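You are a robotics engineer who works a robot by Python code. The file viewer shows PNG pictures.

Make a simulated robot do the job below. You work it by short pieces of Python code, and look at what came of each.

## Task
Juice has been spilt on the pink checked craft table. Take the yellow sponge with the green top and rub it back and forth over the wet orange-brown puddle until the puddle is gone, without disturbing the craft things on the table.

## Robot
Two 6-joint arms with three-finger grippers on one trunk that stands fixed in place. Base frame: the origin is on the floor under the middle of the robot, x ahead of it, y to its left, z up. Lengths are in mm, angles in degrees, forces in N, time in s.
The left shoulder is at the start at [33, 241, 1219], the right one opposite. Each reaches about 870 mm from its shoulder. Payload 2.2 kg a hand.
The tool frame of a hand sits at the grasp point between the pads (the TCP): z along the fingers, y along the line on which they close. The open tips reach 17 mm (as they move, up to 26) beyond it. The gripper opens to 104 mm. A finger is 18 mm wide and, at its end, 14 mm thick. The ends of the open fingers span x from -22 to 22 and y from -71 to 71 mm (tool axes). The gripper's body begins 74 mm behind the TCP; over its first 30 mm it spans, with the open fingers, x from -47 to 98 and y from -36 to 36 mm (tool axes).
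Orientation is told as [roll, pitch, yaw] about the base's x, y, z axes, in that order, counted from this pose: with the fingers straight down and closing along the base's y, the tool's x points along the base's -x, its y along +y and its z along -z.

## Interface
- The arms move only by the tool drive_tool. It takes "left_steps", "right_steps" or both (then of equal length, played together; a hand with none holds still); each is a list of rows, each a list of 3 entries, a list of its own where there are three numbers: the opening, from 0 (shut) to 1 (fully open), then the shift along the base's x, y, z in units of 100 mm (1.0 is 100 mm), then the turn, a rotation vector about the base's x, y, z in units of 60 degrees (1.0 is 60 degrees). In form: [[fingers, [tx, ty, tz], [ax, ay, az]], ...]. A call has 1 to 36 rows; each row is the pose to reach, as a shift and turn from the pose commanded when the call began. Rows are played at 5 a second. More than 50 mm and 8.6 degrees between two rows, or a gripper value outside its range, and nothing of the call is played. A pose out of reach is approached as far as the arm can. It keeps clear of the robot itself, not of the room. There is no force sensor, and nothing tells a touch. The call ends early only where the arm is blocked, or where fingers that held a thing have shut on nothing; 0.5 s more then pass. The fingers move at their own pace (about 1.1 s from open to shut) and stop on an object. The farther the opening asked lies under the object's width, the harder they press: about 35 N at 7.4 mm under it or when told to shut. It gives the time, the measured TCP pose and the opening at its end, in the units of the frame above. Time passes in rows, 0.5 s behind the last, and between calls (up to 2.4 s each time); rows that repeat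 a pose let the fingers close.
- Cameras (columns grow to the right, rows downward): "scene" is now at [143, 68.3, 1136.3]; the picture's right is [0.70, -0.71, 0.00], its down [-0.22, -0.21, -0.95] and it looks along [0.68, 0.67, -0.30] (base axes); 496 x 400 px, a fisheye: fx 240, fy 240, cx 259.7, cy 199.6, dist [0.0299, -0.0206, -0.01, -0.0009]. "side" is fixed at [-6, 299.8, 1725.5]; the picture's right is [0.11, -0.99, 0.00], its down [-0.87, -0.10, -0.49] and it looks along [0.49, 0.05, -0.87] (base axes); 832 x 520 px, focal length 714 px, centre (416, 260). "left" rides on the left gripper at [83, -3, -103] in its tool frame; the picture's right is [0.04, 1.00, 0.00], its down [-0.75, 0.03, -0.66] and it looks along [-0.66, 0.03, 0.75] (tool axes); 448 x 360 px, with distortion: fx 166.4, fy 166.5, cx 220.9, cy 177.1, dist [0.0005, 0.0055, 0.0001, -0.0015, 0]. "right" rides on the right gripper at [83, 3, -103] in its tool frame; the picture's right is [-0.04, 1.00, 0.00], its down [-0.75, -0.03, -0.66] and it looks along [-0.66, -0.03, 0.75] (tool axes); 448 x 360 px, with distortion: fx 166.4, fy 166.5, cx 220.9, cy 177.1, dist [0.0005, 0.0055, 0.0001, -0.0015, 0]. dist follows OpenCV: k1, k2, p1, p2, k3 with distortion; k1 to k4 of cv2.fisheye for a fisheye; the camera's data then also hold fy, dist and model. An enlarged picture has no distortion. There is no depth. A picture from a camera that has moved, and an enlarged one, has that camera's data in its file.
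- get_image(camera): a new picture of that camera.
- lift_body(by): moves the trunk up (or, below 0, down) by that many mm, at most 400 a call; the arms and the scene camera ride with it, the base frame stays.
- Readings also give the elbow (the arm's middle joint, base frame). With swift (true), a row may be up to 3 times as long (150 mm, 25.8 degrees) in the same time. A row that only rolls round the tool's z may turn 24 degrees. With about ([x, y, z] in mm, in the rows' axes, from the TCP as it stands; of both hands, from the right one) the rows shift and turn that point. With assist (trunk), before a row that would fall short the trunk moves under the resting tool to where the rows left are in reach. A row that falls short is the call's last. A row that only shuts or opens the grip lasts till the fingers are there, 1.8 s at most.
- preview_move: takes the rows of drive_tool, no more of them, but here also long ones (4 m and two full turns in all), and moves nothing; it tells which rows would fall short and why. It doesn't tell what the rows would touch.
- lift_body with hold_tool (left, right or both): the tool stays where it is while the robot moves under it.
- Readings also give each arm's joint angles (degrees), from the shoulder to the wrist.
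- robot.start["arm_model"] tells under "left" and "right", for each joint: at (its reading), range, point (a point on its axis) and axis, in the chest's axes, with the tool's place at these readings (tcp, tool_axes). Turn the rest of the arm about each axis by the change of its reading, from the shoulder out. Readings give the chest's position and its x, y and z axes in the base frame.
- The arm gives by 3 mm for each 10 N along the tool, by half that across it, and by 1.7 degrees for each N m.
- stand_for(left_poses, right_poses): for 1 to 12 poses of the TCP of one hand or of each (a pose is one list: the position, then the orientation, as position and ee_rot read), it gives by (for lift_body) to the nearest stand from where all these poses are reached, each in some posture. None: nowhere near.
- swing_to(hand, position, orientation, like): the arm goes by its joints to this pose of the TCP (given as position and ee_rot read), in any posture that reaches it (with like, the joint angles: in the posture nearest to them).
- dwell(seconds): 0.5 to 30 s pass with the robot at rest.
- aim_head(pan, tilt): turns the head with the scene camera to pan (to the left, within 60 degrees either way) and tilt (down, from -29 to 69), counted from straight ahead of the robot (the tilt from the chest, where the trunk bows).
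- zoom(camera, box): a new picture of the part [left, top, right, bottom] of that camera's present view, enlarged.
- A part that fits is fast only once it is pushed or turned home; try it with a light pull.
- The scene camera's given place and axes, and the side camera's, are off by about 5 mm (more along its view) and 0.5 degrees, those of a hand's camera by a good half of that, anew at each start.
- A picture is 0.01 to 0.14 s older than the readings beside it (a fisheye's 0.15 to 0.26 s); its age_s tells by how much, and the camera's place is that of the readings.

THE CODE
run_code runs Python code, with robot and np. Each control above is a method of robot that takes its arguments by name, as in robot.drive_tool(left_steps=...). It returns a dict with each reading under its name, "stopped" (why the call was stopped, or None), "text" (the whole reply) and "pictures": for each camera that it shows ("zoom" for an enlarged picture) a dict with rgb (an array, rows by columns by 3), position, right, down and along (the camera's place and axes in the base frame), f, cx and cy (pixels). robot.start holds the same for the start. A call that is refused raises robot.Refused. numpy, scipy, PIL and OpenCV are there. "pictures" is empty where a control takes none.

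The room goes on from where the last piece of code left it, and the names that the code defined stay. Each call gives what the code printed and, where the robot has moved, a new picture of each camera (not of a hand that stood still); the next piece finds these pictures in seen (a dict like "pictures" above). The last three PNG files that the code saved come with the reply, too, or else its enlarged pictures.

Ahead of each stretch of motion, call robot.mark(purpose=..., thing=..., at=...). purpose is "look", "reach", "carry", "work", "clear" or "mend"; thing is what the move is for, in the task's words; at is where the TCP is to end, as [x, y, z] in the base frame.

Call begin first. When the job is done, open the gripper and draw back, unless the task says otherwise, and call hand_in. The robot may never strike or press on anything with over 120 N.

Request:
begin()

```text
The code runs in /workdir/runs/start0.
clock: 0.0
left_position: [369.6, 509.4, 1067.9]
left_ee_rot: [0.0, 0.1, 0.0]
left_opening: 104.0
left_joint angles: [6.7, 98.3, 0.0, 108.8, 99.1, -91.0, 18.6]
left_elbow: [59.7, 580.3, 1269.8]
right_position: [6.9, -306.1, 348.0]
right_ee_rot: [-4.3, -2.3, 1.7]
right_opening: 103.8
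right_joint angles: [-9.4, 4.3, 0.0, 19.0, -0.3, -4.2, -0.4]
right_elbow: [-11.0, -267.8, 878.2]
trunk travel left (down, up): [-411.0, 330.0]
chest position: [13.6, 0.4, 1218.6]
chest axes: [[0.9987, 0.0, -0.0503], [0.0, 1.0, -0.0002], [0.0503, 0.0002, 0.9987]]
head pan, tilt: [44.8, 17.7]
at 0 s; pictures: scene, right, left, side
```

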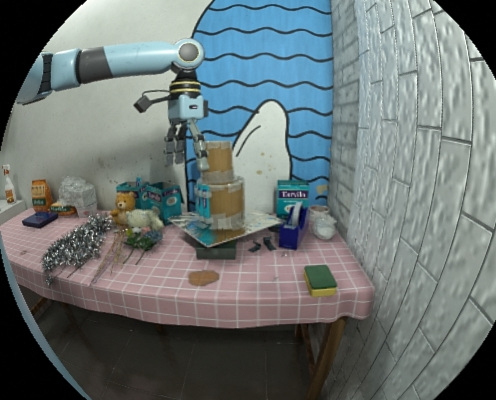

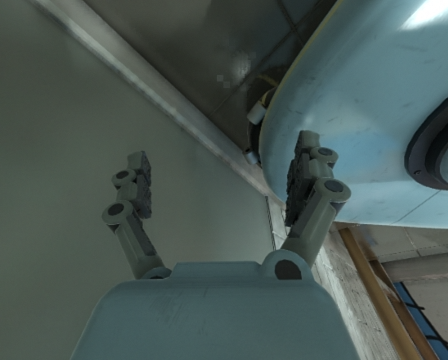

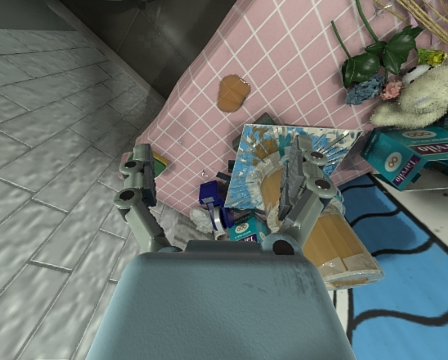

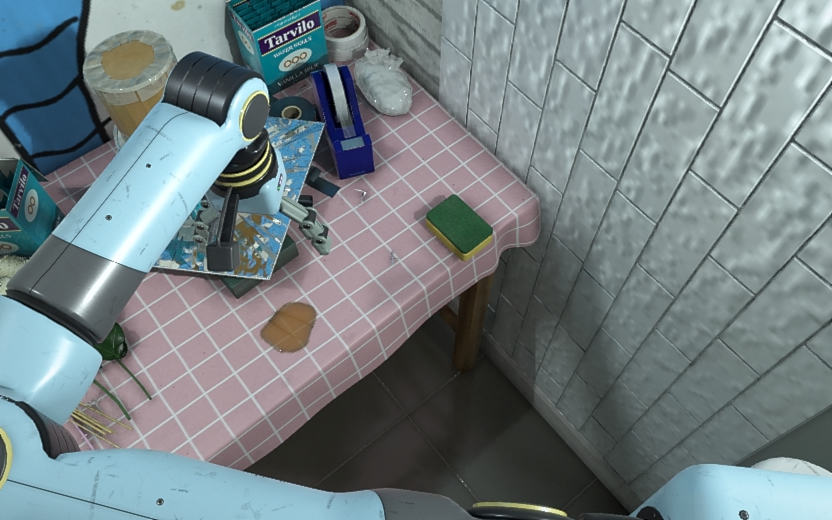

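```python
import numpy as np, cv2
from PIL import Image
print(robot.start.keys())
print(robot.start['arm_model'])
for k,p in robot.start['pictures'].items():
    print(k,{a:b for a,b in p.items() if a!='rgb'})
z1=robot.zoom(camera='side',box=[400,170,530,280])
z2=robot.zoom(camera='side',box=[220,260,360,380])
z3=robot.zoom(camera='scene',box=[280,240,360,310])
for z in (z1,z2,z3):
    print(z['text']); print({a:b for a,b in z['pictures']['zoom'].items() if a!='rgb'}, z['pictures']['zoom']['rgb'].shape)
```

```text
dict_keys(['stopped', 'text', 'clock', 'left_position', 'left_ee_rot', 'left_opening', 'left_joint angles', 'left_elbow', 'right_position', 'right_ee_rot', 'right_opening', 'right_joint angles', 'right_elbow', 'trunk travel left (down, up)', 'chest position', 'chest axes', 'head pan, tilt', 'pictures', 'arm_model'])
{'left': {'at': [6.73, 98.27, 0.0, 108.8, 99.06, -90.99, 18.6], 'range': [[-66.0, 170.0], [-23.0, 147.0], [0.0, 0.0], [2.0, 144.0], [-164.0, 164.0], [-115.0, 115.0], [-172.0, 172.0]], 'point': [[19.8, 170.0, 0.3], [19.8, 241.0, 0.3], [18.1, 342.9, 15.0], [44.2, 580.6, 52.9], [149.3, 576.8, 64.8], [353.0, 508.1, 78.8], [355.8, 508.1, 23.9]], 'axis': [[0.0, -1.0, -0.0002], [0.9931, 0.0, 0.1174], [0.0, 0.0, 0.0], [0.1162, 0.144, -0.9827], [-0.9455, 0.319, -0.065], [-0.3186, -0.9478, -0.0163], [-0.0504, -0.0002, 0.9987]], 'slides': [False, False, False, False, False, False, False], 'tcp': [363.7, 508.1, -133.1], 'tool_axes': [[-0.9987, 0.0, -0.0504], [0.0, 1.0, 0.0002], [0.0504, 0.0002, -0.9987]]}, 'right': {'at': [-9.37, 4.34, 0.0, 18.95, -0.28, -4.2, -0.41], 'range': [[-66.0, 170.0], [-23.0, 147.0], [0.0, 0.0], [2.0, 144.0], [-164.0, 164.0], [-115.0, 115.0], [-172.0, 172.0]], 'point': [[19.8, -170.4, 0.2], [19.8, -241.4, 0.2], [3.1, -249.2, -101.1],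 [-5.9, -267.3, -342.4], [-18.9, -275.3, -447.1], [17.0, -290.7, -659.0], [22.2, -294.7, -713.6]], 'axis': [[0.0, -1.0, -0.0002], [-0.9867, 0.0, 0.1627], [0.0, 0.0, 0.0], [0.0123, -0.9971, 0.0746], [0.167, -0.0715, -0.9834], [0.0171, -0.997, 0.0754], [0.0943, -0.0734, -0.9928]], 'slides': [False, False, False, False, False, False, False], 'tcp': [37.0, -306.3, -869.6], 'tool_axes': [[-0.9953, -0.0312, -0.0922], [-0.0242, 0.9968, -0.076], [0.0943, -0.0734, -0.9928]]}}
scene {'position': array([ 143. ,   68.3, 1136.3]), 'right': array([ 0.7048, -0.7094,  0.    ]), 'down': array([-0.2158, -0.2144, -0.9526]), 'along': array([ 0.6758,  0.6713, -0.3042]), 'f': 240.0, 'cx': 259.7, 'cy': 199.6, 'fy': 240.0, 'dist': array([ 0.0299, -0.0206, -0.01  , -0.0009]), 'model': 'fisheye', 'age_s': 0.231}
right {'position': array([ -80.3, -297.2,  446.6]), 'right': array([ 0.0128,  0.9972, -0.0727]), 'down': array([0.725 , 0.0408, 0.6876]), 'along': array([ 0.6887, -0.0616, -0.7225]), 'f': 166.4, 'cx': 220.9, 'cy': 177.1, 'fy': 166.5, 'dist': array([ 0.0005,  0.0055,  0.0001, -0.0015,  0.    ]), 'model': 'radial', 'age_s': 0.046}
left {'position': array([ 287.5,  505.2, 1169.9]), 'right': array([-3.890e-02,  9.992e-01,  1.000e-04]), 'down': array([0.7541, 0.0294, 0.6561]), 'along': array([ 0.6556,  0.0256, -0.7547]), 'f': 166.4, 'cx': 220.9, 'cy': 177.1, 'fy': 166.5, 'dist': array([ 0.0005,  0.0055,  0.0001, -0.0015,  0.    ]), 'model': 'radial', 'age_s': 0.043}
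side {'position': array([  -6. ,  299.8, 1725.5]), 'right': array([ 0.1125, -0.9936,  0.    ]), 'down': array([-0.8671, -0.0982, -0.4883]), 'along': array([ 0.4852,  0.0549, -0.8727]), 'f': 714.3, 'cx': 416.0, 'cy': 260.0, 'age_s': 0.085}
4.73 times; it has an f, cx and cy of its own
{'position': array([  -6. ,  299.8, 1725.5]), 'right': array([ 0.1125, -0.9936,  0.    ]), 'down': array([-0.8671, -0.0982, -0.4883]), 'along': array([ 0.4852,  0.0549, -0.8727]), 'f': 3376.9, 'cx': 184.4, 'cy': 425.5, 'age_s': 0.085} (520, 832, 3)
4.33 times; it has an f, cx and cy of its own
{'position': array([  -6. ,  299.8, 1725.5]), 'right': array([ 0.1125, -0.9936,  0.    ]), 'down': array([-0.8671, -0.0982, -0.4883]), 'along': array([ 0.4852,  0.0549, -0.8727]), 'f': 3095.5, 'cx': 962.0, 'cy': 0.0, 'age_s': 0.085} (520, 832, 3)
5.28 times; it has an f, cx and cy of its own
{'position': array([ 143. ,   68.3, 1136.3]), 'right': array([ 0.7048, -0.7094,  0.    ]), 'down': array([-0.2158, -0.2144, -0.9526]), 'along': array([ 0.6758,  0.6713, -0.3042]), 'f': 1268.0, 'cx': -108.4, 'cy': -192.7, 'age_s': 0.231} (496, 496, 3)
at 0 s; pictures: 002_zoom.png, 003_zoom.png, 004_zoom.png
```

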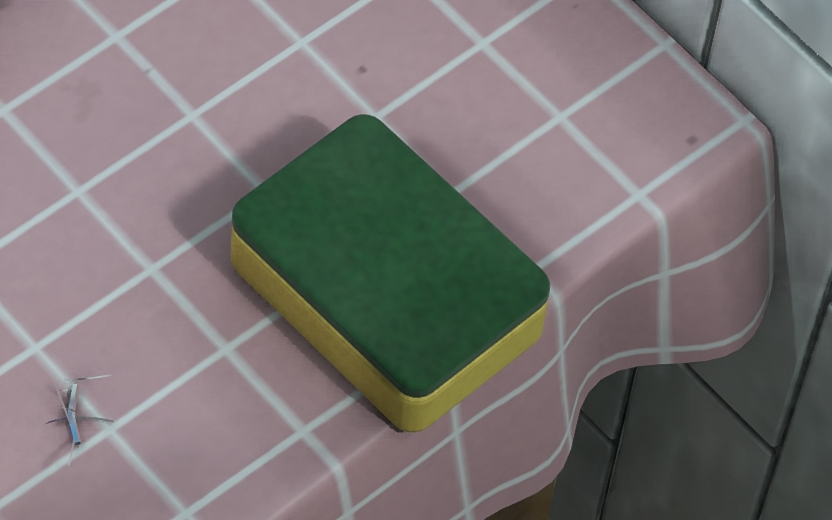

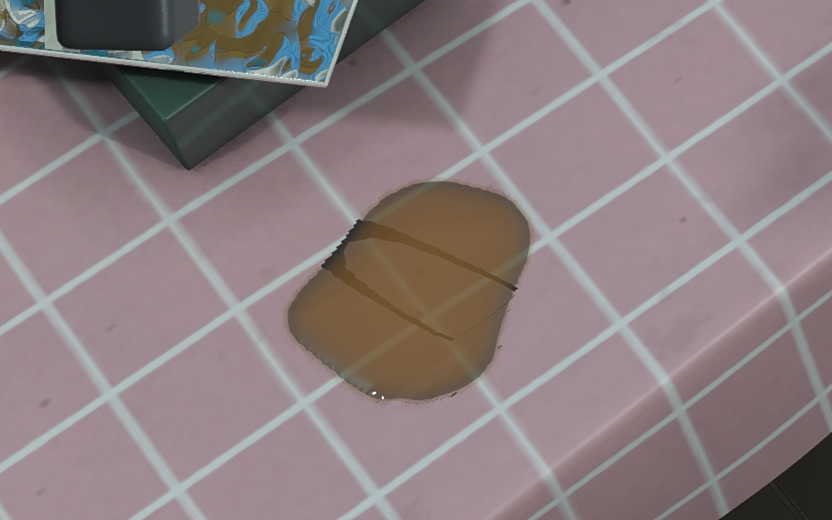

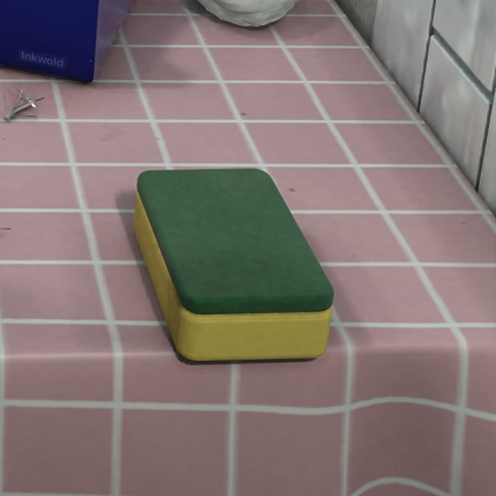

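```python
def ray(p,u,v):
    f=p['f']; fy=p.get('fy',f)
    K=np.array([[f,0,p['cx']],[0,fy,p['cy']],[0,0,1.]])
    pt=np.array([[[u,v]]],float)
    if p.get('model')=='fisheye':
        x,y=cv2.fisheye.undistortPoints(pt,K,np.array(p['dist'],float))[0,0]
    elif 'dist' in p:
        x,y=cv2.undistortPoints(pt,K,np.array(p['dist'],float))[0,0]
    else:
        x,y=(u-p['cx'])/f,(v-p['cy'])/fy
    d=x*np.array(p['right'])+y*np.array(p['down'])+np.array(p['along'])
    return np.array(p['position'],float),d/np.linalg.norm(d)
def tri(*rays):
    A=np.zeros((3,3));b=np.zeros(3)
    for o,d in rays:
        M=np.eye(3)-np.outer(d,d);A+=M;b+=M@o
    X=np.linalg.solve(A,b)
    return X,[round(float(np.linalg.norm(np.cross(X-o,d))),1) for o,d in rays]
def onz(p,u,v,z):
    o,d=ray(p,u,v); return o+d*(z-o[2])/d[2]
def proj(p,X):
    X=np.atleast_2d(np.array(X,float))-np.array(p['position'])
    c=np.stack([X@np.array(p['right']),X@np.array(p['down']),X@np.array(p['along'])],1)
    f=p['f']; fy=p.get('fy',f)
    K=np.array([[f,0,p['cx']],[0,fy,p['cy']],[0,0,1.]])
    if p.get('model')=='fisheye':
        return cv2.fisheye.projectPoints(c[None],np.zeros(3),np.zeros(3),K,np.array(p['dist'],float))[0][0]
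    return cv2.projectPoints(c,np.zeros(3),np.zeros(3),K,np.array(p.get('dist',np.zeros(5)),float))[0][:,0]
np.set_printoptions(precision=1,suppress=True)
S1=z1['pictures']['zoom'];S2=z2['pictures']['zoom'];C1=z3['pictures']['zoom']
P0=robot.start['pictures']
# sponge top corners (virtual)
for a,b in [((364,107),(133,171)),((226,213),(178,303)),((415,402),(338,299)),((556,287),(267,168))]:
    pass
pairs={'backleft':((226,211),(134,170)),'backright':((366,107),(266,168)),'frontright':((556,288),(338,299)),'frontleft':((416,397),(181,303))}
for k,(a,b) in pairs.items():
    print(k,tri(ray(S1,*a),ray(C1,*b)))
z4=robot.zoom(camera='scene',box=[165,240,245,310])
C2=z4['pictures']['zoom']
z5=robot.zoom(camera='left',box=[190,55,280,135])
L2=z5['pictures']['zoom']
print(tri(ray(P0['side'],289,327),ray(P0['scene'],204,277),ray(P0['left'],233,92)))
```

```text
backleft (array([596.6, 354.8, 787.8]), [0.9, 0.9])
backright (array([644.9, 312.4, 785.8]), [0.6, 0.6])
frontright (array([581.1, 244.4, 785.4]), [0.3, 0.3])
frontleft (array([532.9, 287.3, 787.3]), [1.6, 1.6])
(array([396.1, 534.1, 758.7]), [1.9, 6.1, 8.0])
at 0 s; pictures: 005_zoom.png, 006_zoom.png
```

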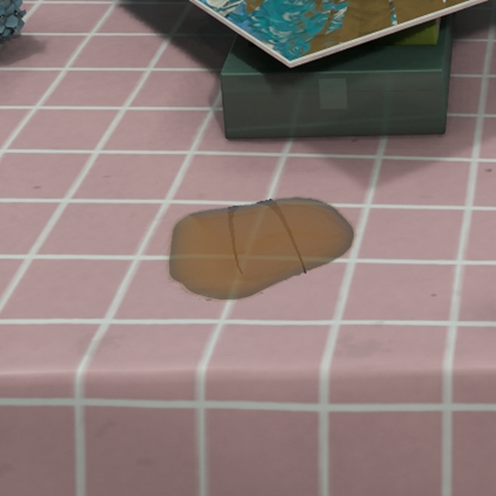

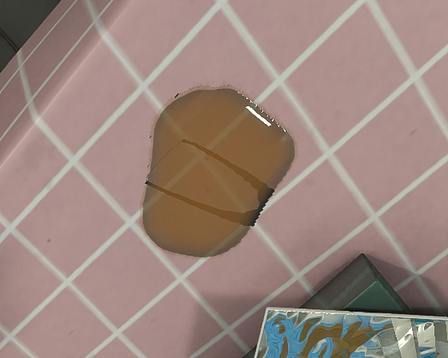

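```python
for k,a,b,c in [('streak1',(516,289),(305,272),(146,183)),('streak2',(451,338),(241,274),(183,141)),('box',(190,169),(225,138),(363,253)),('canvas',(327,86),(290,66),(267,308)),
  ('grid',(498,408),(219,322),(146,87)),('grid2',(621,322),(337,323),(76,160))]:
    print(k,tri(ray(S2,*a),ray(C2,*b),ray(L2,*c)),tri(ray(S2,*a),ray(C2,*b)),tri(ray(C2,*b),ray(L2,*c)))
print('sponge bottom',tri(ray(S1,411,433),ray(C1,182,362)))
def topdown(p,z,x0=250,x1=800,y0=150,y1=800,s=1.5):
    xs=np.arange(x1,x0,-1/s); ys=np.arange(y1,y0,-1/s)
    X,Y=np.meshgrid(xs,ys,indexing='ij')
    uv=proj(p,np.stack([X.ravel(),Y.ravel(),np.full(X.size,z)],1)).reshape(X.shape+(2,)).astype(np.float32)
    im=cv2.remap(np.ascontiguousarray(p['rgb']),uv[...,0],uv[...,1],cv2.INTER_CUBIC)
    for x in range(int(np.ceil(x0/50)*50),x1,50):
        r=int((x1-x)*s); cv2.line(im,(0,r),(12,r),(255,255,0),1); cv2.putText(im,str(x),(14,r+4),0,0.4,(255,255,0),1)
    for y in range(int(np.ceil(y0/50)*50),y1,50):
        c=int((y1-y)*s); cv2.line(im,(c,0),(c,12),(255,255,0),1); cv2.putText(im,str(y),(c-12,24),0,0.4,(255,255,0),1)
    return im
Image.fromarray(topdown(P0['side'],757)).save('a.png')
Image.fromarray(topdown(P0['left'],757)).save('b.png')
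Image.fromarray(topdown(P0['scene'],757)).save('c.png')
```

```text
streak1 (array([401.9, 500.2, 757.3]), [1.7, 2.3, 3.9]) (array([403. , 498.6, 758.7]), [0.4, 0.4]) (array([401.5, 501.1, 756.7]), [3.1, 3.1])
streak2 (array([380.9, 518.3, 758.6]), [1.8, 1.6, 3.3]) (array([382. , 517. , 759.4]), [0.0, 0.0]) (array([380.5, 519.2, 757.8]), [2.4, 2.4])
box (array([432. , 619.2, 760.4]), [1.7, 2.3, 3.9]) (array([434.1, 618.9, 760.3]), [0.3, 0.3]) (array([431.4, 619.7, 759.8]), [3.1, 3.1])
canvas (array([438.6, 561. , 822.8]), [1.5, 2.7, 4.1]) (array([440.4, 560.2, 823.5]), [0.6, 0.6]) (array([438.1, 561.4, 822.5]), [3.4, 3.4])
grid (array([358.5, 498.9, 757. ]), [2.2, 1.4, 3.4]) (array([359.1, 496.7, 758.9]), [0.1, 0.1]) (array([358.2, 500.2, 756.1]), [2.3, 2.3])
grid2 (array([393.6, 463.7, 755.7]), [2.9, 2.2, 4.9]) (array([394.6, 461.3, 758.2]), [0.1, 0.1]) (array([393. , 465.1, 754.8]), [3.5, 3.5])
sponge bottom (array([537.8, 287.4, 754.9]), [1.5, 1.5])
at 0 s; pictures: a.png, b.png, c.png
```

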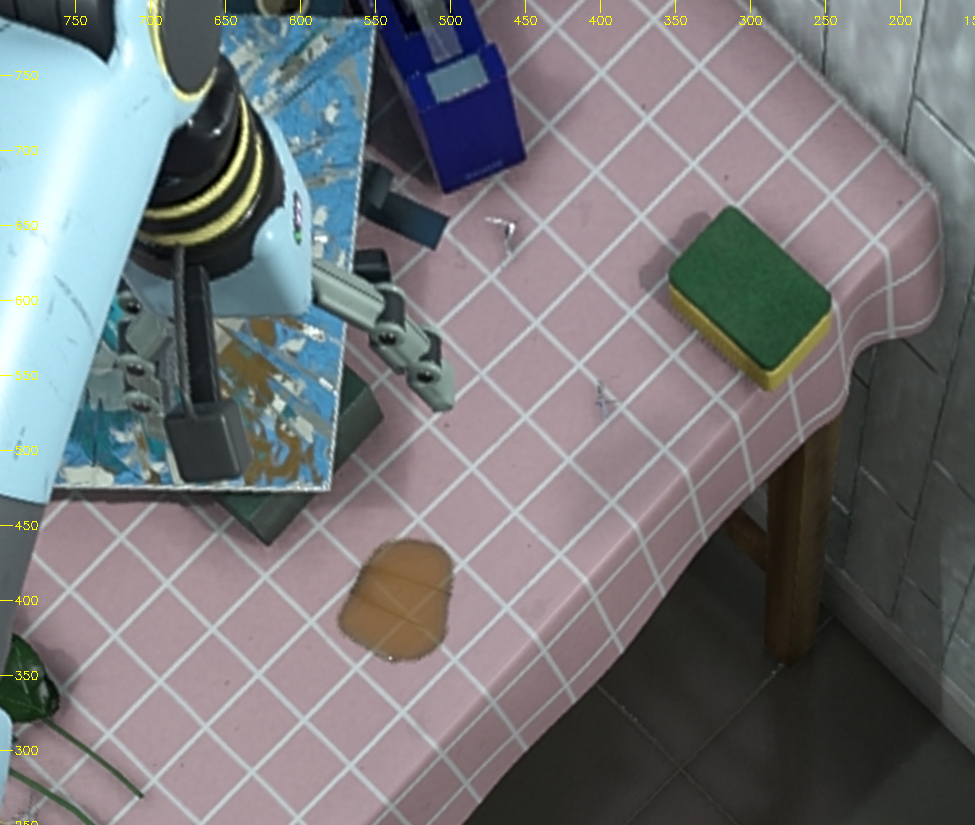

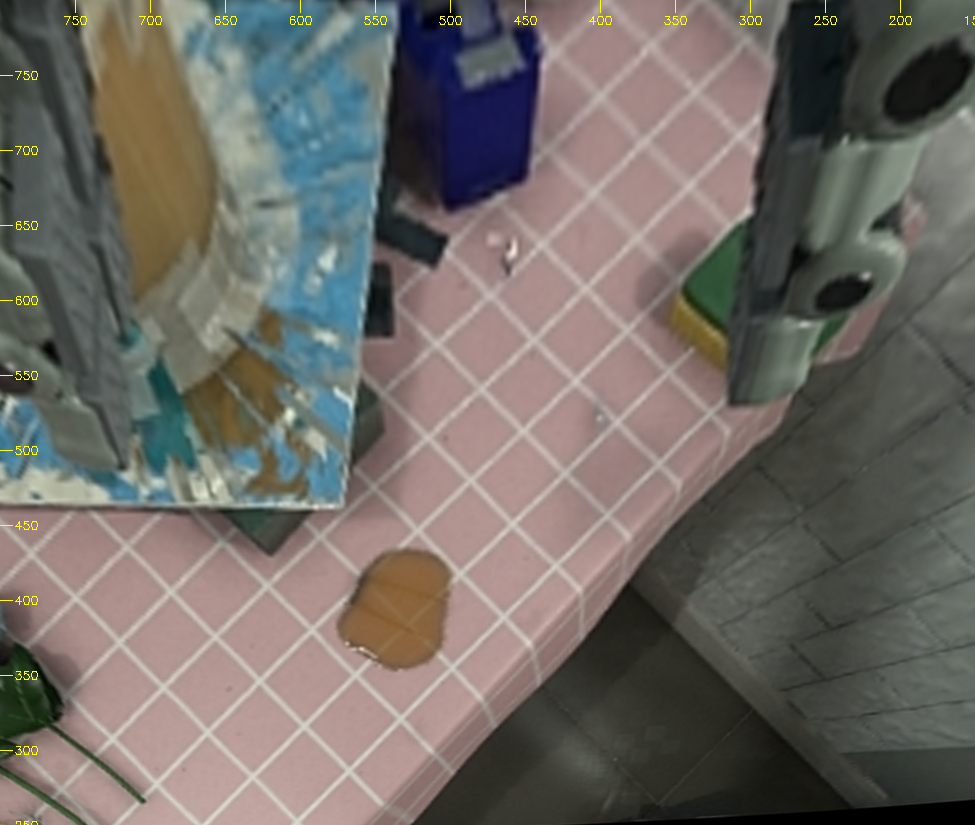

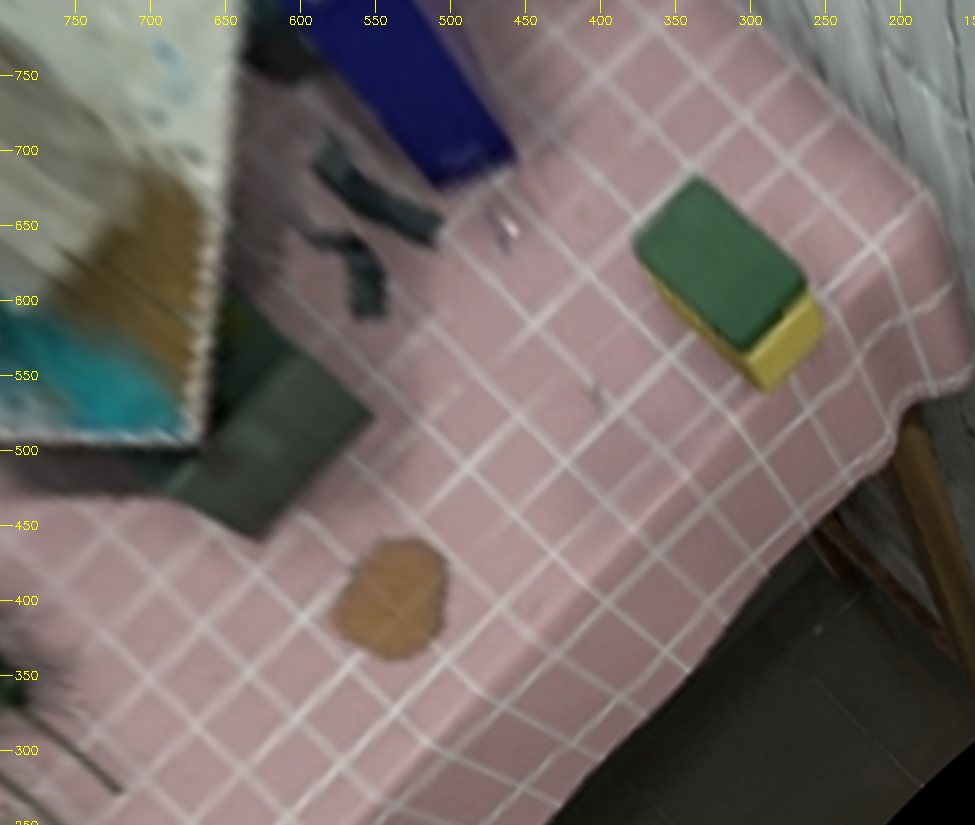

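```python
from scipy.spatial.transform import Rotation as R
cmd=np.array([369.6,509.4,1067.9]); cyaw=0.0
def rows(path):
    return [[float(g),[float(v) for v in (np.array(p)-cmd)/100],[0.,0.,float((y-cyaw)/60)]] for g,p,y in path]
pv=robot.preview_move(left_steps=rows([(1,[589,300,880],46.7),(1,[589,300,789],46.7),(1,[589,300,840],46.7),(1,[450,478,820],45),(1,[450,478,787],45),(1,[345,583,787],45)]))
print(pv['text'])
z6=robot.zoom(camera='scene',box=[120,60,300,290])
z7=robot.zoom(camera='scene',box=[125,80,225,180])
z8=robot.zoom(camera='left',box=[200,100,400,300])
```

```text
left hand would fall short: row 1, 2, 3, 4, 5 (row 1: joint 2 at its end (1 is at the shoulder); short by 195.0 mm and 25.0 degrees; another posture of the arm reaches the last pose; with assist the robot looks for a place from which the rows are in reach)
at 0 s; pictures: scene, side, 008_zoom.png, 009_zoom.png, 010_zoom.png
```

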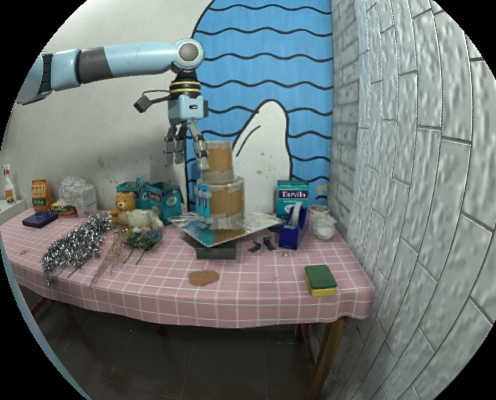

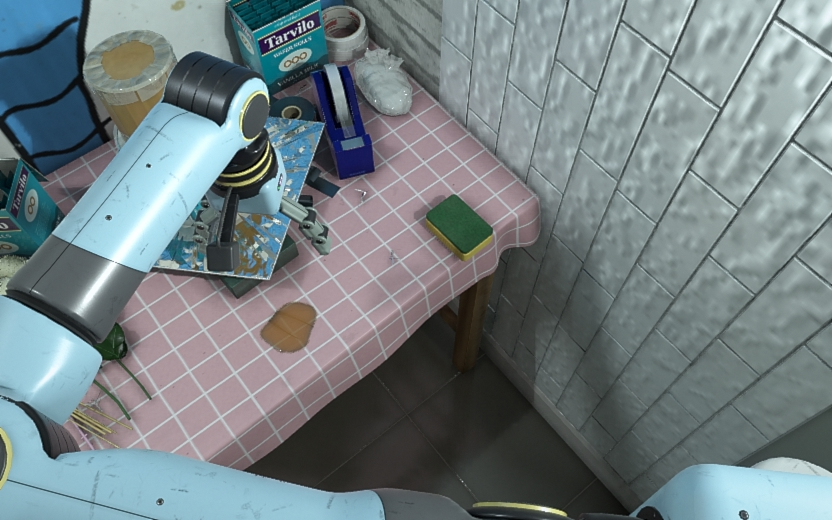

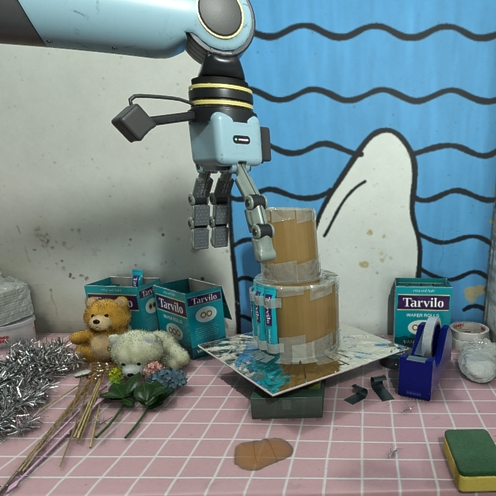

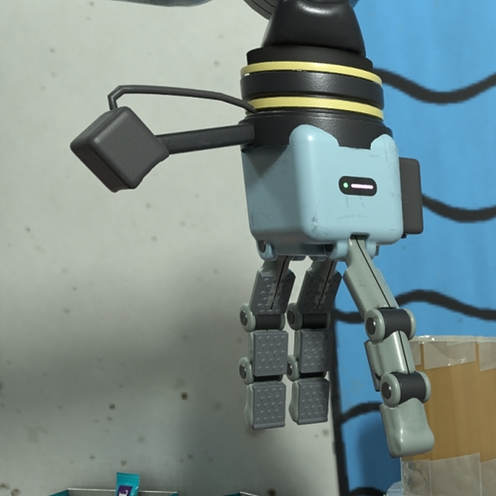

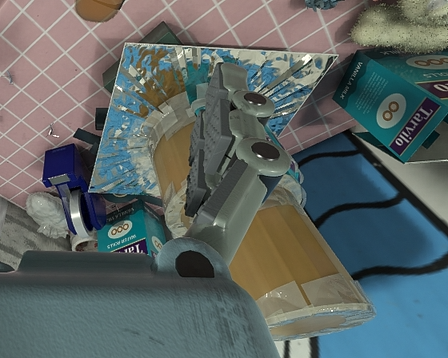

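```python
from scipy.optimize import least_squares
AM=robot.start['arm_model']['left']
chest=np.array(robot.start['chest position']); CA=np.array(robot.start['chest axes']).T
def fk(q,dz=0):
    T=np.eye(4); pts=[]
    for i in range(7):
        a=np.array(AM['axis'][i]); p=np.array(AM['point'][i])
        pts.append(T[:3,:3]@p+T[:3,3])
        if np.linalg.norm(a)<.1: continue
        Rm=R.from_rotvec(a/np.linalg.norm(a)*np.radians(q[i]-AM['at'][i])).as_matrix()
        M=np.eye(4);M[:3,:3]=Rm;M[:3,3]=p-Rm@p
        T=T@M
    tcp=T[:3,:3]@np.array(AM['tcp'])+T[:3,3]
    Rt=T[:3,:3]@np.array(AM['tool_axes']).T
    o=chest+[0,0,dz]
    return CA@tcp+o, CA@Rt, [CA@p+o for p in pts]
R0=np.diag([-1,1,-1.])
idx=[0,1,3,4,5,6]
lo=np.array(AM['range'])[idx,0];hi=np.array(AM['range'])[idx,1]
def ik(P,yaw,q0,dz=0):
    Rd=R.from_euler('z',yaw,degrees=True).as_matrix()@R0
    def f(x):
        q=np.zeros(7);q[idx]=x
        p,Rm,_=fk(q,dz)
        return np.r_[p-P,300*R.from_matrix(Rm@Rd.T).as_rotvec()]
    s=least_squares(f,np.clip(np.array(q0)[idx],lo+.01,hi-.01),bounds=(lo,hi))
    q=np.zeros(7);q[idx]=s.x
    return q,np.linalg.norm(s.fun)
print(fk(AM['at'])[:2])
poses=[([589,300,880],46.7),([589,300,789],46.7),([450,478,830],45),([450,478,787],45),([345,583,787],45)]
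rng=np.random.default_rng(0)
for dz in (0,-100,-200,-280,-350):
    print('dz',dz)
    for P,y in poses:
        sols=[]
        for k in range(14):
            q0=np.array(AM['at']) if k==0 else np.insert(rng.uniform(lo,hi),2,0)
            q,e=ik(np.array(P),y,q0,dz)
            if e<1 and not any(np.abs(q-s).max()<2 for s in sols): sols.append(q)
        print(' ',P,[ (s.round(0).tolist(),fk(s,dz)[2][3].round(0).tolist()) for s in sols if s[5]<0])
print(robot.stand_for(left_poses=[list(P)+[0,0,y] for P,y in poses])['text'])
```

```text
(array([ 370.1,  508.5, 1067.3]), array([[-1.,  0.,  0.],
       [-0.,  1.,  0.],
       [-0., -0., -1.]]))
dz 0
  [589, 300, 880] [([46.0, 7.0, 0.0, 71.0, 6.0, -114.0, 44.0], [288.0, 284.0, 990.0])]
  [589, 300, 789] [([42.0, 6.0, 0.0, 61.0, 5.0, -101.0, 44.0], [273.0, 280.0, 973.0])]
  [450, 478, 830] [([20.0, 39.0, 0.0, 90.0, 39.0, -107.0, 45.0], [140.0, 458.0, 973.0])]
  [450, 478, 787] [([18.0, 36.0, 0.0, 85.0, 36.0, -102.0, 42.0], [136.0, 445.0, 959.0])]
  [345, 583, 787] [([-8.0, 65.0, 0.0, 90.0, 65.0, -79.0, 45.0], [37.0, 553.0, 1072.0]), ([-56.0, 115.0, 0.0, 90.0, 115.0, -31.0, 44.0], [172.0, 553.0, 1265.0])]
dz -100
  [589, 300, 880] []
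  [589, 300, 789] []
  [450, 478, 830] [([-42.0, 135.0, 0.0, 97.0, 130.0, -41.0, 52.0], [227.0, 482.0, 1270.0])]
  [450, 478, 787] [([23.0, 43.0, 0.0, 94.0, 44.0, -114.0, 48.0], [150.0, 474.0, 892.0])]
  [345, 583, 787] []
dz -200
  [589, 300, 880] []
  [589, 300, 789] []
  [450, 478, 830] [([-27.0, 134.0, 0.0, 98.0, 130.0, -55.0, 52.0], [179.0, 488.0, 1210.0])]
  [450, 478, 787] [([-33.0, 134.0, 0.0, 98.0, 129.0, -49.0, 53.0], [198.0, 488.0, 1193.0])]
  [345, 583, 787] []
dz -280
  [589, 300, 880] []
  [589, 300, 789] []
  [450, 478, 830] [([-19.0, 137.0, 0.0, 95.0, 135.0, -65.0, 49.0], [154.0, 477.0, 1159.0])]
  [450, 478, 787] [([-23.0, 135.0, 0.0, 97.0, 132.0, -59.0, 51.0], [166.0, 484.0, 1143.0])]
  [345, 583, 787] []
dz -350
  [589, 300, 880] []
  [589, 300, 789] []
  [450, 478, 830] [([-14.0, 141.0, 0.0, 90.0, 141.0, -73.0, 45.0], [140.0, 459.0, 1113.0])]
  [450, 478, 787] [([-17.0, 138.0, 0.0, 94.0, 137.0, -68.0, 48.0], [148.0, 471.0, 1098.0])]
  [345, 583, 787] []
by: 0.0
at 0 s; pictures: scene, side
```

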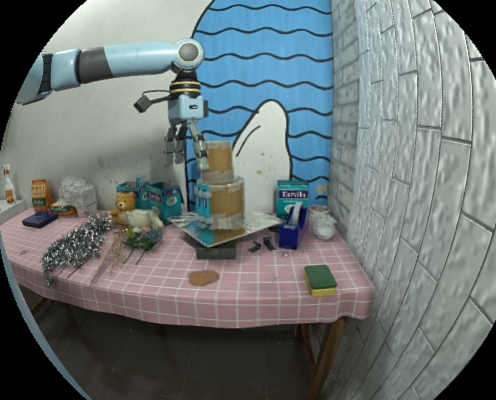

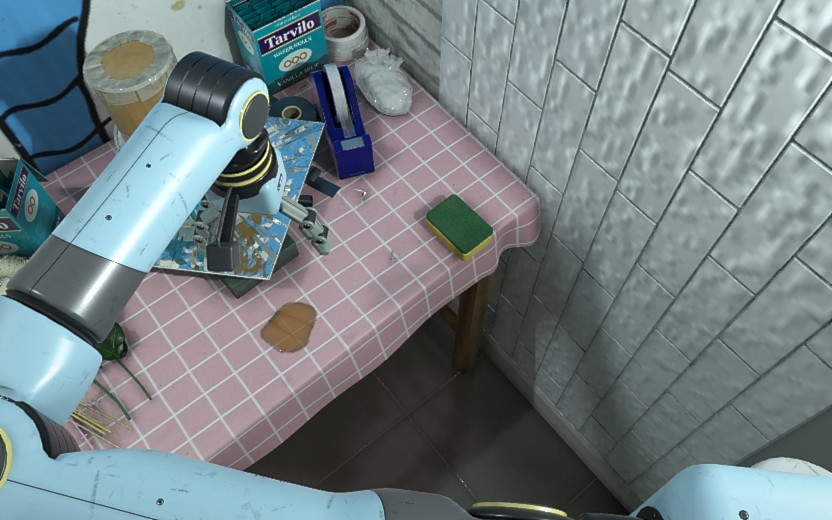

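```python
qt,e=ik(np.array([589,300,860]),46.7,[46,7,0,71,6,-110,44]);print(qt,e)
q0=np.array(AM['at'])
for s in np.linspace(0,1,11):
    p,Rm,pts=fk(q0+(qt-q0)*s)
    print(round(s,1),p,'n,t',round((p[0]+p[1])/2**.5),round((p[0]-p[1])/2**.5),Rm[:,2].round(2).tolist(),'elbow',pts[3],'wrist',pts[5])
Z6=z6['pictures']['zoom']
print('cake top',tri(ray(P0['side'],129,61),ray(Z6,287,209)))
print('canvas right',tri(ray(P0['side'],325,123),ray(Z6,409,347)))
q=qt
for P in [[589,300,789],[589,300,830],[520,380,835],[455,470,815],[455,470,787],[398,530,787],[345,583,787],[335,593,787],[345,583,830]]:
    q,e=ik(np.array(P),45,q);print(P,q,round(e,2))
```

```text
[  44.8    7.     0.    69.4    5.6 -111.4   44.1] 1.7341486402021122e-10
0.0 [ 370.1  508.5 1067.3] n,t 621 -98 [0.0, 0.0, -1.0] elbow [  60.4  581.  1269.1] wrist [ 370.1  508.5 1279.4]
0.1 [ 393.1  533.4 1048. ] n,t 655 -99 [0.08, 0.0, -1.0] elbow [  64.2  584.5 1216.7] wrist [ 375.3  532.7 1259.4]
0.2 [ 415.1  551.2 1023.7] n,t 683 -96 [0.14, 0.01, -0.99] elbow [  75.   579.4 1165.5] wrist [ 384.5  549.7 1233.6]
0.3 [437.  559.8 995.2] n,t 705 -87 [0.18, 0.01, -0.98] elbow [  92.3  565.6 1117.4] wrist [ 398.5  557.8 1203.8]
0.4 [459.6 557.4 964.1] n,t 719 -69 [0.2, 0.01, -0.98] elbow [ 115.2  543.7 1074.2] wrist [ 417.8  555.6 1172.1]
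0.5 [483.1 542.7 932.7] n,t 725 -42 [0.19, 0.0, -0.98] elbow [ 142.4  514.1 1037.7] wrist [ 442.1  542.2 1140.9]
0.6 [507.2 515.5 903.7] n,t 723 -6 [0.17, -0.01, -0.98] elbow [ 172.4  477.5 1009. ] wrist [ 470.7  516.8 1112.7]
0.7 [531.3 476.  879.8] n,t 712 39 [0.14, -0.02, -0.99] elbow [203.3 435.  989.1] wrist [ 501.9  479.3 1089.9]
0.8 [554.  425.6 863.4] n,t 693 91 [0.09, -0.02, -1.0] elbow [233.4 387.6 978.5] wrist [ 533.8  430.  1074.6]
0.9 [573.8 366.1 856.4] n,t 665 147 [0.05, -0.02, -1.0] elbow [260.7 336.5 977.1] wrist [ 563.8  369.8 1068.3]
1.0 [589. 300. 860.] n,t 629 204 [-0.0, 0.0, -1.0] elbow [283.5 283.  984.6] wrist [ 589.   300.  1072.2]
cake top (array([ 592.6,  719.1, 1082.7]), [3.4, 3.4])
canvas right (array([730.6, 530.8, 825.7]), [0.6, 0.6])
[589, 300, 789] [  42.1    6.4    0.    61.2    5.1 -100.6   41.8] 0.0
[589, 300, 830] [  43.3    6.8    0.    66.4    5.4 -107.    42.2] 0.0
[520, 380, 835] [  32.1   19.7    0.    83.3   18.7 -112.8   42.5] 0.0
[455, 470, 815] [  20.1   36.7    0.    88.3   36.4 -105.9   44. ] 0.0
[455, 470, 787] [  19.1   34.9    0.    85.3   34.2 -102.3   42.2] 0.0
[398, 530, 787] [  7.3  49.5   0.   89.   49.5 -93.8  44.2] 0.0
[345, 583, 787] [ -7.9  65.4   0.   89.6  65.4 -79.1  44.6] 0.0
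[335, 593, 787] [-11.7  68.9   0.   89.4  69.  -75.2  44.4] 0.0
[345, 583, 830] [-13.6  76.8   0.   94.1  75.6 -74.5  49.1] 0.0
at 0 s; pictures: none, as the robot has not moved
```

```python
robot.mark(purpose='reach',thing='yellow sponge with the green top',at=[589,300,789])
r=robot.swing_to(hand='left',position=[589,300,855],orientation=[0,0,46.7],like=[float(v) for v in qt])
print(r['text'])
```

```text
clock: 3.5
left_position: [589.3, 299.7, 854.3]
left_ee_rot: [0.3, 0.0, 46.8]
left_opening: 104.0
left_joint angles: [44.7, 6.8, 0.0, 68.7, 5.3, -110.7, 44.0]
left_elbow: [284.6, 282.4, 981.0]
right_position: [7.0, -306.1, 347.8]
right_ee_rot: [-4.3, -2.3, 1.7]
right_opening: 103.8
right_joint angles: [-9.6, 4.3, 0.0, 19.4, -0.5, -4.4, -0.2]
right_elbow: [-12.9, -265.7, 876.4]
trunk travel left (down, up): [-411.0, 330.0]
chest position: [13.8, 0.3, 1218.2]
chest axes: [[0.9987, 0.0, -0.0505], [0.0, 1.0, -0.0001], [0.0505, 0.0001, 0.9987]]
head pan, tilt: [44.8, 17.7]
at 3 s; pictures: scene, left, side
```

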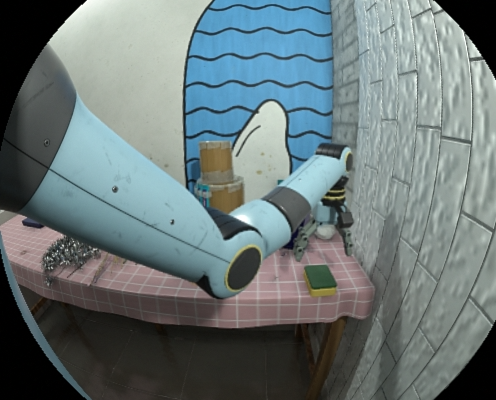

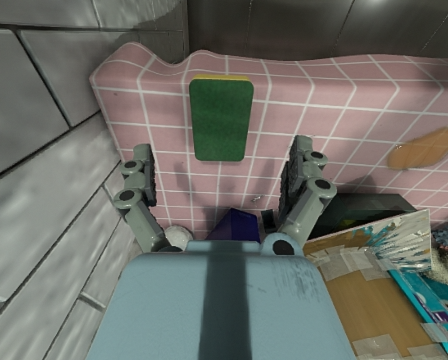

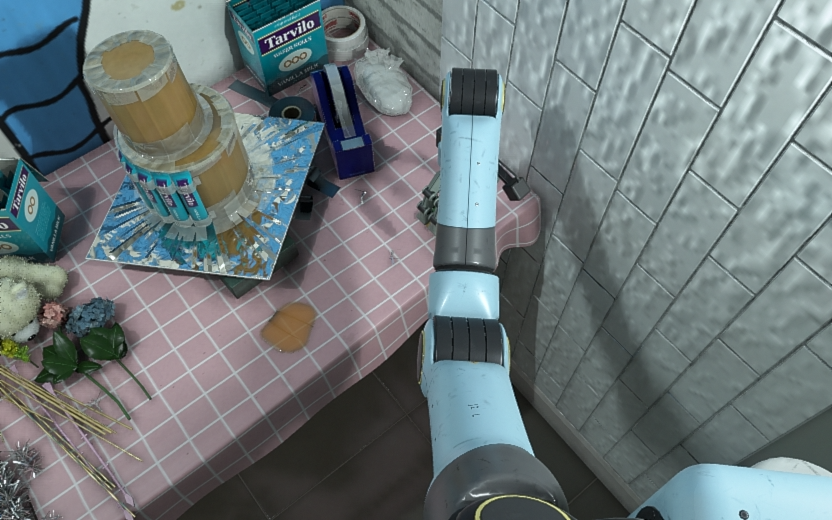

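```python
P1=dict(seen)
L3=robot.zoom(camera='left',box=[150,60,290,175])['pictures']['zoom']
C3=robot.zoom(camera='scene',box=[280,210,370,305])['pictures']['zoom']
def greenrect(p,z):
    hsv=cv2.cvtColor(np.ascontiguousarray(p['rgb']),cv2.COLOR_RGB2HSV)
    m=((hsv[...,0]>45)&(hsv[...,0]<90)&(hsv[...,1]>60)).astype(np.uint8)
    c=max(cv2.findContours(m,cv2.RETR_EXTERNAL,cv2.CHAIN_APPROX_NONE)[0],key=cv2.contourArea)[:,0]
    pts=np.array([onz(p,u,v,z)[:2] for u,v in c],np.float32)
    return cv2.minAreaRect(pts)
for z in (780,783,786,789):
    print(z,[np.round(np.r_[a[0],a[1],a[2]],1) for a in (greenrect(L3,z),greenrect(S1,z),greenrect(C1,z))])
Image.fromarray(L3['rgb']).resize((896,720)).save('a.png')
Image.fromarray(C3['rgb']).save('b.png')
Image.fromarray(topdown(P1['left'],757)).save('c.png')
```

```text
780 [array([589. , 297.6,  93.2,  63.3,  47.3]), array([592.5, 299.4,  95.9,  66.2,  47.4]), array([593.6, 301.5, 101.3,  65.5,  46.1])]
783 [array([588.1, 296.6,  91.6,  62.2,  47.3]), array([590.6, 299.4,  95.6,  66. ,  47.4]), array([589.8, 299.6, 100.4,  65. ,  46.1])]
786 [array([587.2, 295.6,  90.1,  61.2,  47.3]), array([588.8, 299.4,  95.3,  65.8,  47.4]), array([586. , 297.6,  99.6,  64.4,  46.1])]
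789 [array([586.3, 294.6,  88.5,  60.1,  47.3]), array([586.9, 299.4,  95. ,  65.6,  47.4]), array([582.2, 295.6,  98.7,  63.9,  46.1])]
at 3 s; pictures: a.png, b.png, c.png
```

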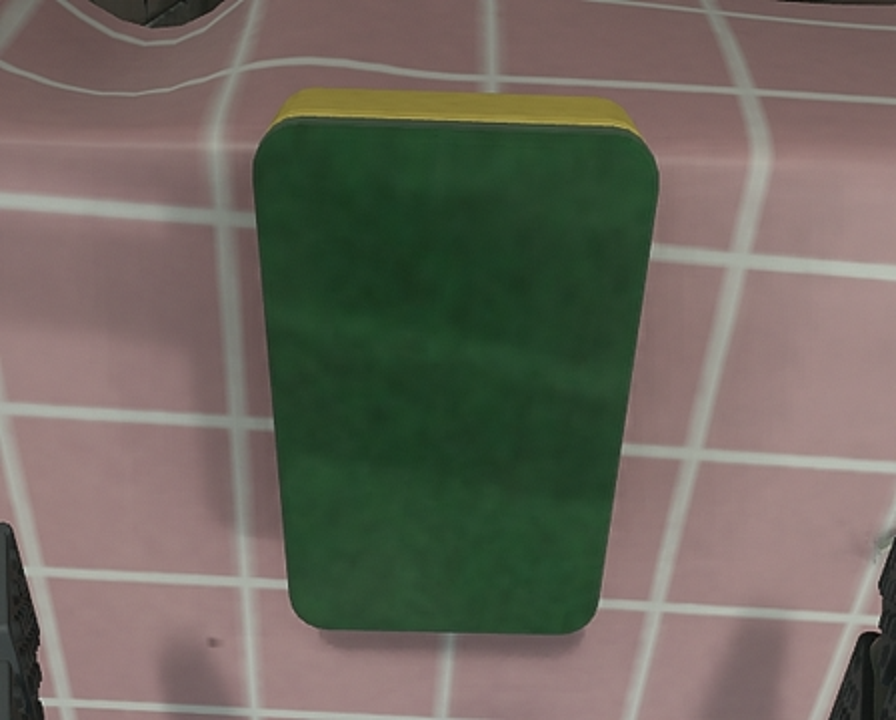

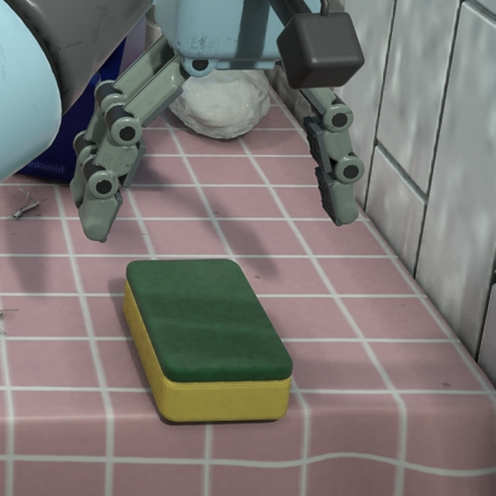

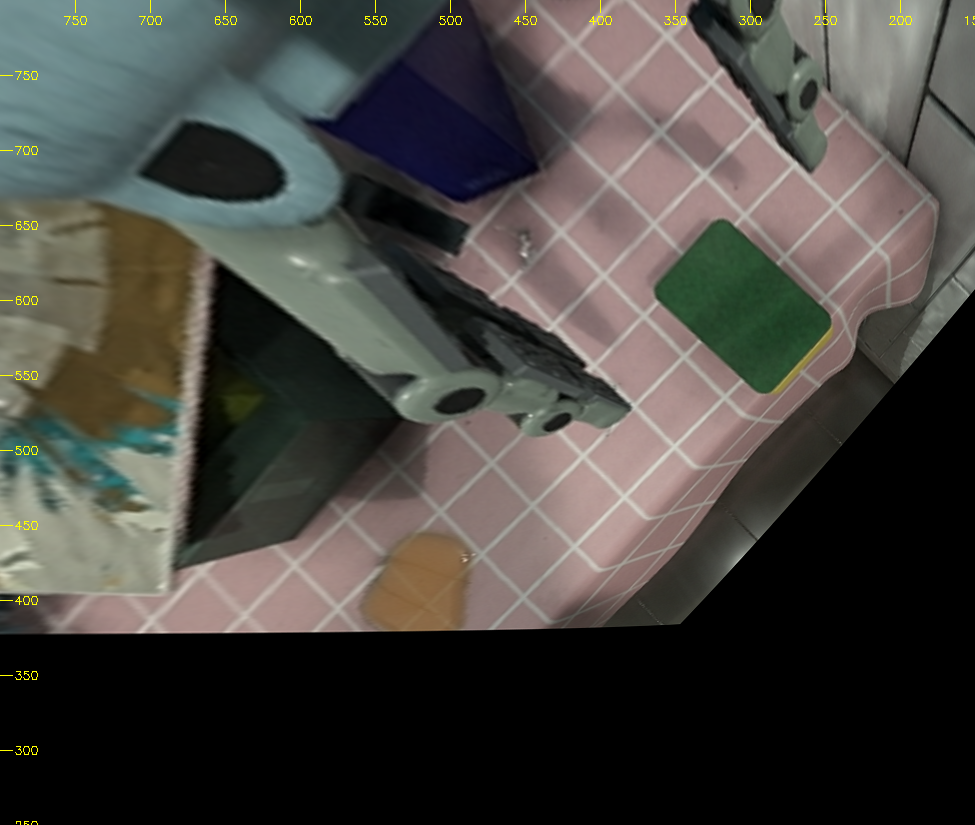

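```python
s2=2**.5
def nt2xy(n,t): return np.array([(n+t)/s2,(n-t)/s2])
def rect(p,z,n0=560,n1=950,t0=-400,t1=380,s=2):
    ns=np.arange(n1,n0,-1/s); ts=np.arange(t0,t1,1/s)
    N,T=np.meshgrid(ns,ts,indexing='ij'); X,Y=nt2xy(N,T)
    uv=proj(p,np.stack([X.ravel(),Y.ravel(),np.full(X.size,z)],1)).reshape(X.shape+(2,)).astype(np.float32)
    return cv2.remap(np.ascontiguousarray(p['rgb']),uv[...,0],uv[...,1],cv2.INTER_CUBIC)
from scipy.ndimage import maximum_filter
def crosses(p,z):
    im=rect(p,z); g=im[...,1].astype(np.float32)
    k=np.arange(-30,31); l=np.exp(-k**2/(2*3.5**2)); T=np.maximum(l[:,None],l[None]).astype(np.float32)
    m=cv2.matchTemplate(g,T,cv2.TM_CCOEFF_NORMED)
    out=[]
    for r_,c in zip(*np.where((m==maximum_filter(m,41))&(m>0.8))):
        n=950-(r_+30)/2; t=-400+(c+30)/2
        if n<600: continue
        out.append((n,t,*proj(p,[*nt2xy(n,t),z])[0]))
    return np.array(out)
views={'side':(P1['side'],757),'scene':(P0['scene'],757),'l0':(P0['left'],752),'l1':(P1['left'],750)}
CR={k:crosses(*v) for k,v in views.items()}
for k,v in CR.items(): print(k,len(v),v[:,:2].tolist())
```

```text
side 46 [[907.0, -295.0], [864.0, -245.5], [857.0, 249.5], [857.0, 298.5], [821.5, -196.0], [821.0, -245.0], [814.0, 249.5], [778.0, -245.5], [778.0, -196.0], [770.0, 101.0], [770.0, 200.5], [735.0, -245.5], [735.0, -196.5], [735.0, -147.0], [734.5, -294.5], [727.0, 100.5], [727.0, 150.0], [692.0, -245.5], [692.0, -196.0], [692.0, -146.5], [690.0, -47.5], [688.5, 2.0], [687.5, 51.5], [687.0, 101.0], [687.0, 150.0], [649.0, -245.5], [649.0, -196.0], [649.0, -147.0], [648.5, -294.5], [648.0, -343.5], [648.0, -47.5], [647.5, 1.5], [647.0, 51.5], [647.0, 150.0], [646.5, 101.0], [606.5, -97.0], [606.5, -47.5], [606.5, 2.5], [606.5, 52.0], [606.5, 101.0], [606.5, 299.0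], [606.0, -146.0], [605.5, -295.0], [605.5, -245.5], [605.5, -196.0], [604.5, -344.0]]
scene 33 [[783.0, -198.5], [767.0, 247.0], [766.5, 296.0], [741.0, -249.5], [741.0, -199.5], [726.5, 99.0], [726.5, 148.0], [726.0, 296.0], [697.5, -249.5], [697.5, -149.0], [697.0, -199.5], [691.0, 0.0], [691.0, 48.5], [684.0, 296.0], [654.0, -298.5], [654.0, -249.0], [653.5, -199.0], [647.5, 0.0], [647.5, 48.5], [647.0, 99.5], [646.5, 296.0], [611.0, -349.5], [611.0, -299.5], [611.0, -249.5], [610.5, -199.0], [610.5, -149.0], [610.5, -50.0], [610.0, -100.0], [610.0, 0.0], [609.0, 49.0], [607.0, 99.5], [605.5, 148.0], [605.0, 295.5]]
l0 45 [[902.5, -296.0], [859.5, -247.5], [817.0, -247.0], [817.0, -198.5], [806.0, 242.0], [806.0, 290.5], [775.0, -247.5], [774.5, -199.0], [766.0, 46.5], [764.0, 95.0], [763.5, 144.0], [763.5, 192.5], [763.5, 241.0], [763.0, 290.0], [732.5, -296.5], [732.5, -248.0], [732.0, -199.0], [731.5, -150.5], [725.5, -2.5], [723.5, 46.0], [722.0, 94.5], [721.5, 143.5], [721.0, 192.5], [721.0, 241.5], [690.0, -248.5], [689.5, -199.0], [689.5, -150.0], [685.0, -3.0], [683.5, 46.0], [682.5, 95.0], [682.0, 143.0], [647.5, -248.5], [647.0, -199.5], [646.5, -151.0], [644.0, -3.5], [643.0, 45.5], [642.5, 95.0], [642.0, 143.0], [604.5, -199.5], [604.5, -150.0], [604.0, -101.0], [604.0, -52.5], [603.5, -3.0], [603.0, 46.0], [603.0, 95.0]]
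l1 19 [[851.0, 251.5], [850.5, 300.0], [808.5, 251.0], [808.5, 300.0], [723.5, 202.5], [723.0, 153.0], [687.5, -42.0], [686.5, 6.5], [684.0, 152.0], [645.5, 6.0], [645.0, 54.5], [644.5, 152.5], [644.0, 299.5], [605.5, -43.0], [605.0, 6.5], [605.0, 55.0], [605.0, 103.5], [604.5, 152.5], [604.0, 299.5]]
at 3 s; pictures: none, as the robot has not moved
```

```python
pts=[];obs=[]
for k,v in CR.items():
    for n,t,u,w in v:
        j=next((i for i,p in enumerate(pts) if np.hypot(p[0]-n,p[1]-t)<16),None)
        if j is None: pts.append((n,t)); j=len(pts)-1
        obs.append((k,j,u,w))
from collections import Counter
cnt=Counter(o[1] for o in obs); keep=sorted(j for j in cnt if cnt[j]>1); mp={j:i for i,j in enumerate(keep)}
obs=[(k,mp[j],u,w) for k,j,u,w in obs if j in mp]; pts=np.array([nt2xy(*pts[j]) for j in keep])
def corr(p,e):
    A=np.array([p['right'],p['down'],p['along']]).T
    B=A@R.from_rotvec(np.radians(e[3:])).as_matrix()
    q=dict(p);q['position']=np.array(p['position'])+A@e[:3];q['right'],q['down'],q['along']=B.T
    return q
ci={'side':0,'scene':1,'l0':2,'l1':2}
sig=np.array([[3,3,6,.35,.35,.35],[3,3,6,.35,.35,.35],[1.7,1.7,3.5,.2,.2,.2]])
def res(x):
    z=x[0];E=x[1:19].reshape(3,6);E2=x[19:31].reshape(2,6);X=np.c_[x[31:].reshape(-1,2),np.full(len(pts),z)]
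    out=[(E/sig).ravel(),(E2/np.array([.6,.6,.6,.15,.15,.15])).ravel()]
    for k in views:
        o=np.array([a[1:] for a in obs if a[0]==k]); p=corr(views[k][0],E[ci[k]])
        if k in('l0','l1'): p=corr(p,E2[int(k[1])])
        out.append(((proj(p,X[o[:,0].astype(int)])-o[:,1:])/0.25).ravel())
    return np.concatenate(out)
sol=least_squares(res,np.r_[752,np.zeros(30),pts.ravel()])
cov=np.linalg.inv(sol.jac.T@sol.jac)
print('z',sol.x[0],cov[0,0]**.5,'rms',np.sqrt(np.mean(sol.fun**2)));E=sol.x[1:19].reshape(3,6);print(E.round(2).tolist(),sol.x[19:31].round(2).tolist())
ZT=sol.x[0]
for z in (776,779,782,785):
    print(z,[np.round(np.r_[a[0],a[1],a[2]],1) for a in (greenrect(corr(L3,E[2]),z),greenrect(corr(S1,E[0]),z),greenrect(corr(C1,E[1]),z))])
for k,(a,b) in pairs.items(): print(k,tri(ray(corr(S1,E[0]),*a),ray(corr(C1,E[1]),*b)))
print('canvas',tri(ray(corr(S2,E[0]),327,86),ray(corr(C2,E[1]),290,66),ray(corr(L2,E[2]),267,308)))
def puddle(p,z):
    a=p['rgb'].astype(int); m=((a[...,0]-a[...,2]>30)&(a[...,1]-a[...,2]>12)).astype(np.uint8)
    c=max(cv2.findContours(m,cv2.RETR_EXTERNAL,cv2.CHAIN_APPROX_NONE)[0],key=cv2.contourArea)[:,0]
    P=np.array([onz(p,u,v,z)[:2] for u,v in c]); n=(P[:,0]+P[:,1])/s2;t=(P[:,0]-P[:,1])/s2
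    return np.array([n.min(),n.max(),t.min(),t.max()])
print(puddle(corr(S2,E[0]),ZT),puddle(corr(L2,E[2]),ZT),puddle(corr(C2,E[1]),ZT))
```

```text
z 749.0842715344969 2.09319549673638 rms 0.42295713222251835
[[-2.08, 0.16, 0.01, -0.16, 0.08, 0.13], [-0.15, 5.67, -1.3, -0.06, 0.04, -0.39], [0.02, 2.33, -1.09, -0.21, 0.13, -0.03]] [-0.16, 0.37, -0.16, -0.13, 0.03, -0.04, 0.16, -0.08, 0.13, 0.01, 0.05, 0.03]
776 [array([591.8, 301.5,  96.8,  65.6,  47.4]), array([591. , 299.5,  96.1,  66.3,  47.3]), array([591.9, 297.9, 101.2,  65.6,  46.2])]
779 [array([590.9, 300.5,  95.3,  64.5,  47.4]), array([589.1, 299.5,  95.8,  66.1,  47.3]), array([588.1, 295.9, 100.3,  65.1,  46.2])]
782 [array([590. , 299.4,  93.7,  63.5,  47.4]), array([587.2, 299.6,  95.5,  65.9,  47.3]), array([584.3, 294. ,  99.5,  64.5,  46.2])]
785 [array([589.1, 298.4,  92.1,  62.4,  47.4]), array([585.4, 299.6,  95.2,  65.7,  47.3]), array([580.5, 292. ,  98.6,  64. ,  46.2])]
backleft (array([599. , 354.7, 779.4]), [0.1, 0.1])
backright (array([646.7, 311.7, 778.5]), [0.6, 0.6])
frontright (array([582.7, 243.3, 778. ]), [0.9, 0.9])
frontleft (array([535. , 286.8, 778.7]), [0.5, 0.5])
canvas (array([443.1, 564.6, 812. ]), [0.8, 1.0, 1.1])
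[ 623.2  694.6 -135.5  -53.4] [ 620.8  698.9 -140.3  -51.4] [ 619.5  691.6 -136.3  -50.8]
at 3 s; pictures: none, as the robot has not moved
```

```python
cmd=np.array([589.,300.,855.]); cyaw=46.7
def go(path):
    global cmd,cyaw
    r=robot.drive_tool(left_steps=rows(path))
    cmd=np.array(path[-1][1],float); cyaw=path[-1][2]
    print({k:r[k] for k in ('stopped','clock','left_position','left_ee_rot','left_opening','left_joint angles','chest position')},'cmd',cmd,cyaw)
    return r
def ease(n): return (1-np.cos(np.pi*np.arange(1,n+1)/n))/2
G=np.array([590.3,299.7,781.]); GY=47.3
path=[(1-0.12*s,cmd+(G-cmd)*s,cyaw+(GY-cyaw)*s) for s in ease(6)]+[(0.55,G,GY)]
r=go(path)
za=robot.zoom(camera='scene',box=[280,225,370,310]); zb=robot.zoom(camera='left',box=[120,80,330,250])
```

```text
{'stopped': None, 'clock': 5.7, 'left_position': [591.3, 299.0, 778.9], 'left_ee_rot': [0.1, 0.1, 47.2], 'left_opening': 57.6, 'left_joint angles': [42.6, 6.2, 0.0, 58.8, 4.8, -98.8, 44.0], 'chest position': [13.8, 0.2, 1218.2]} cmd [590.3 299.7 781. ] 47.3
at 6 s; pictures: scene, left, side, 019_zoom.png, 020_zoom.png
```

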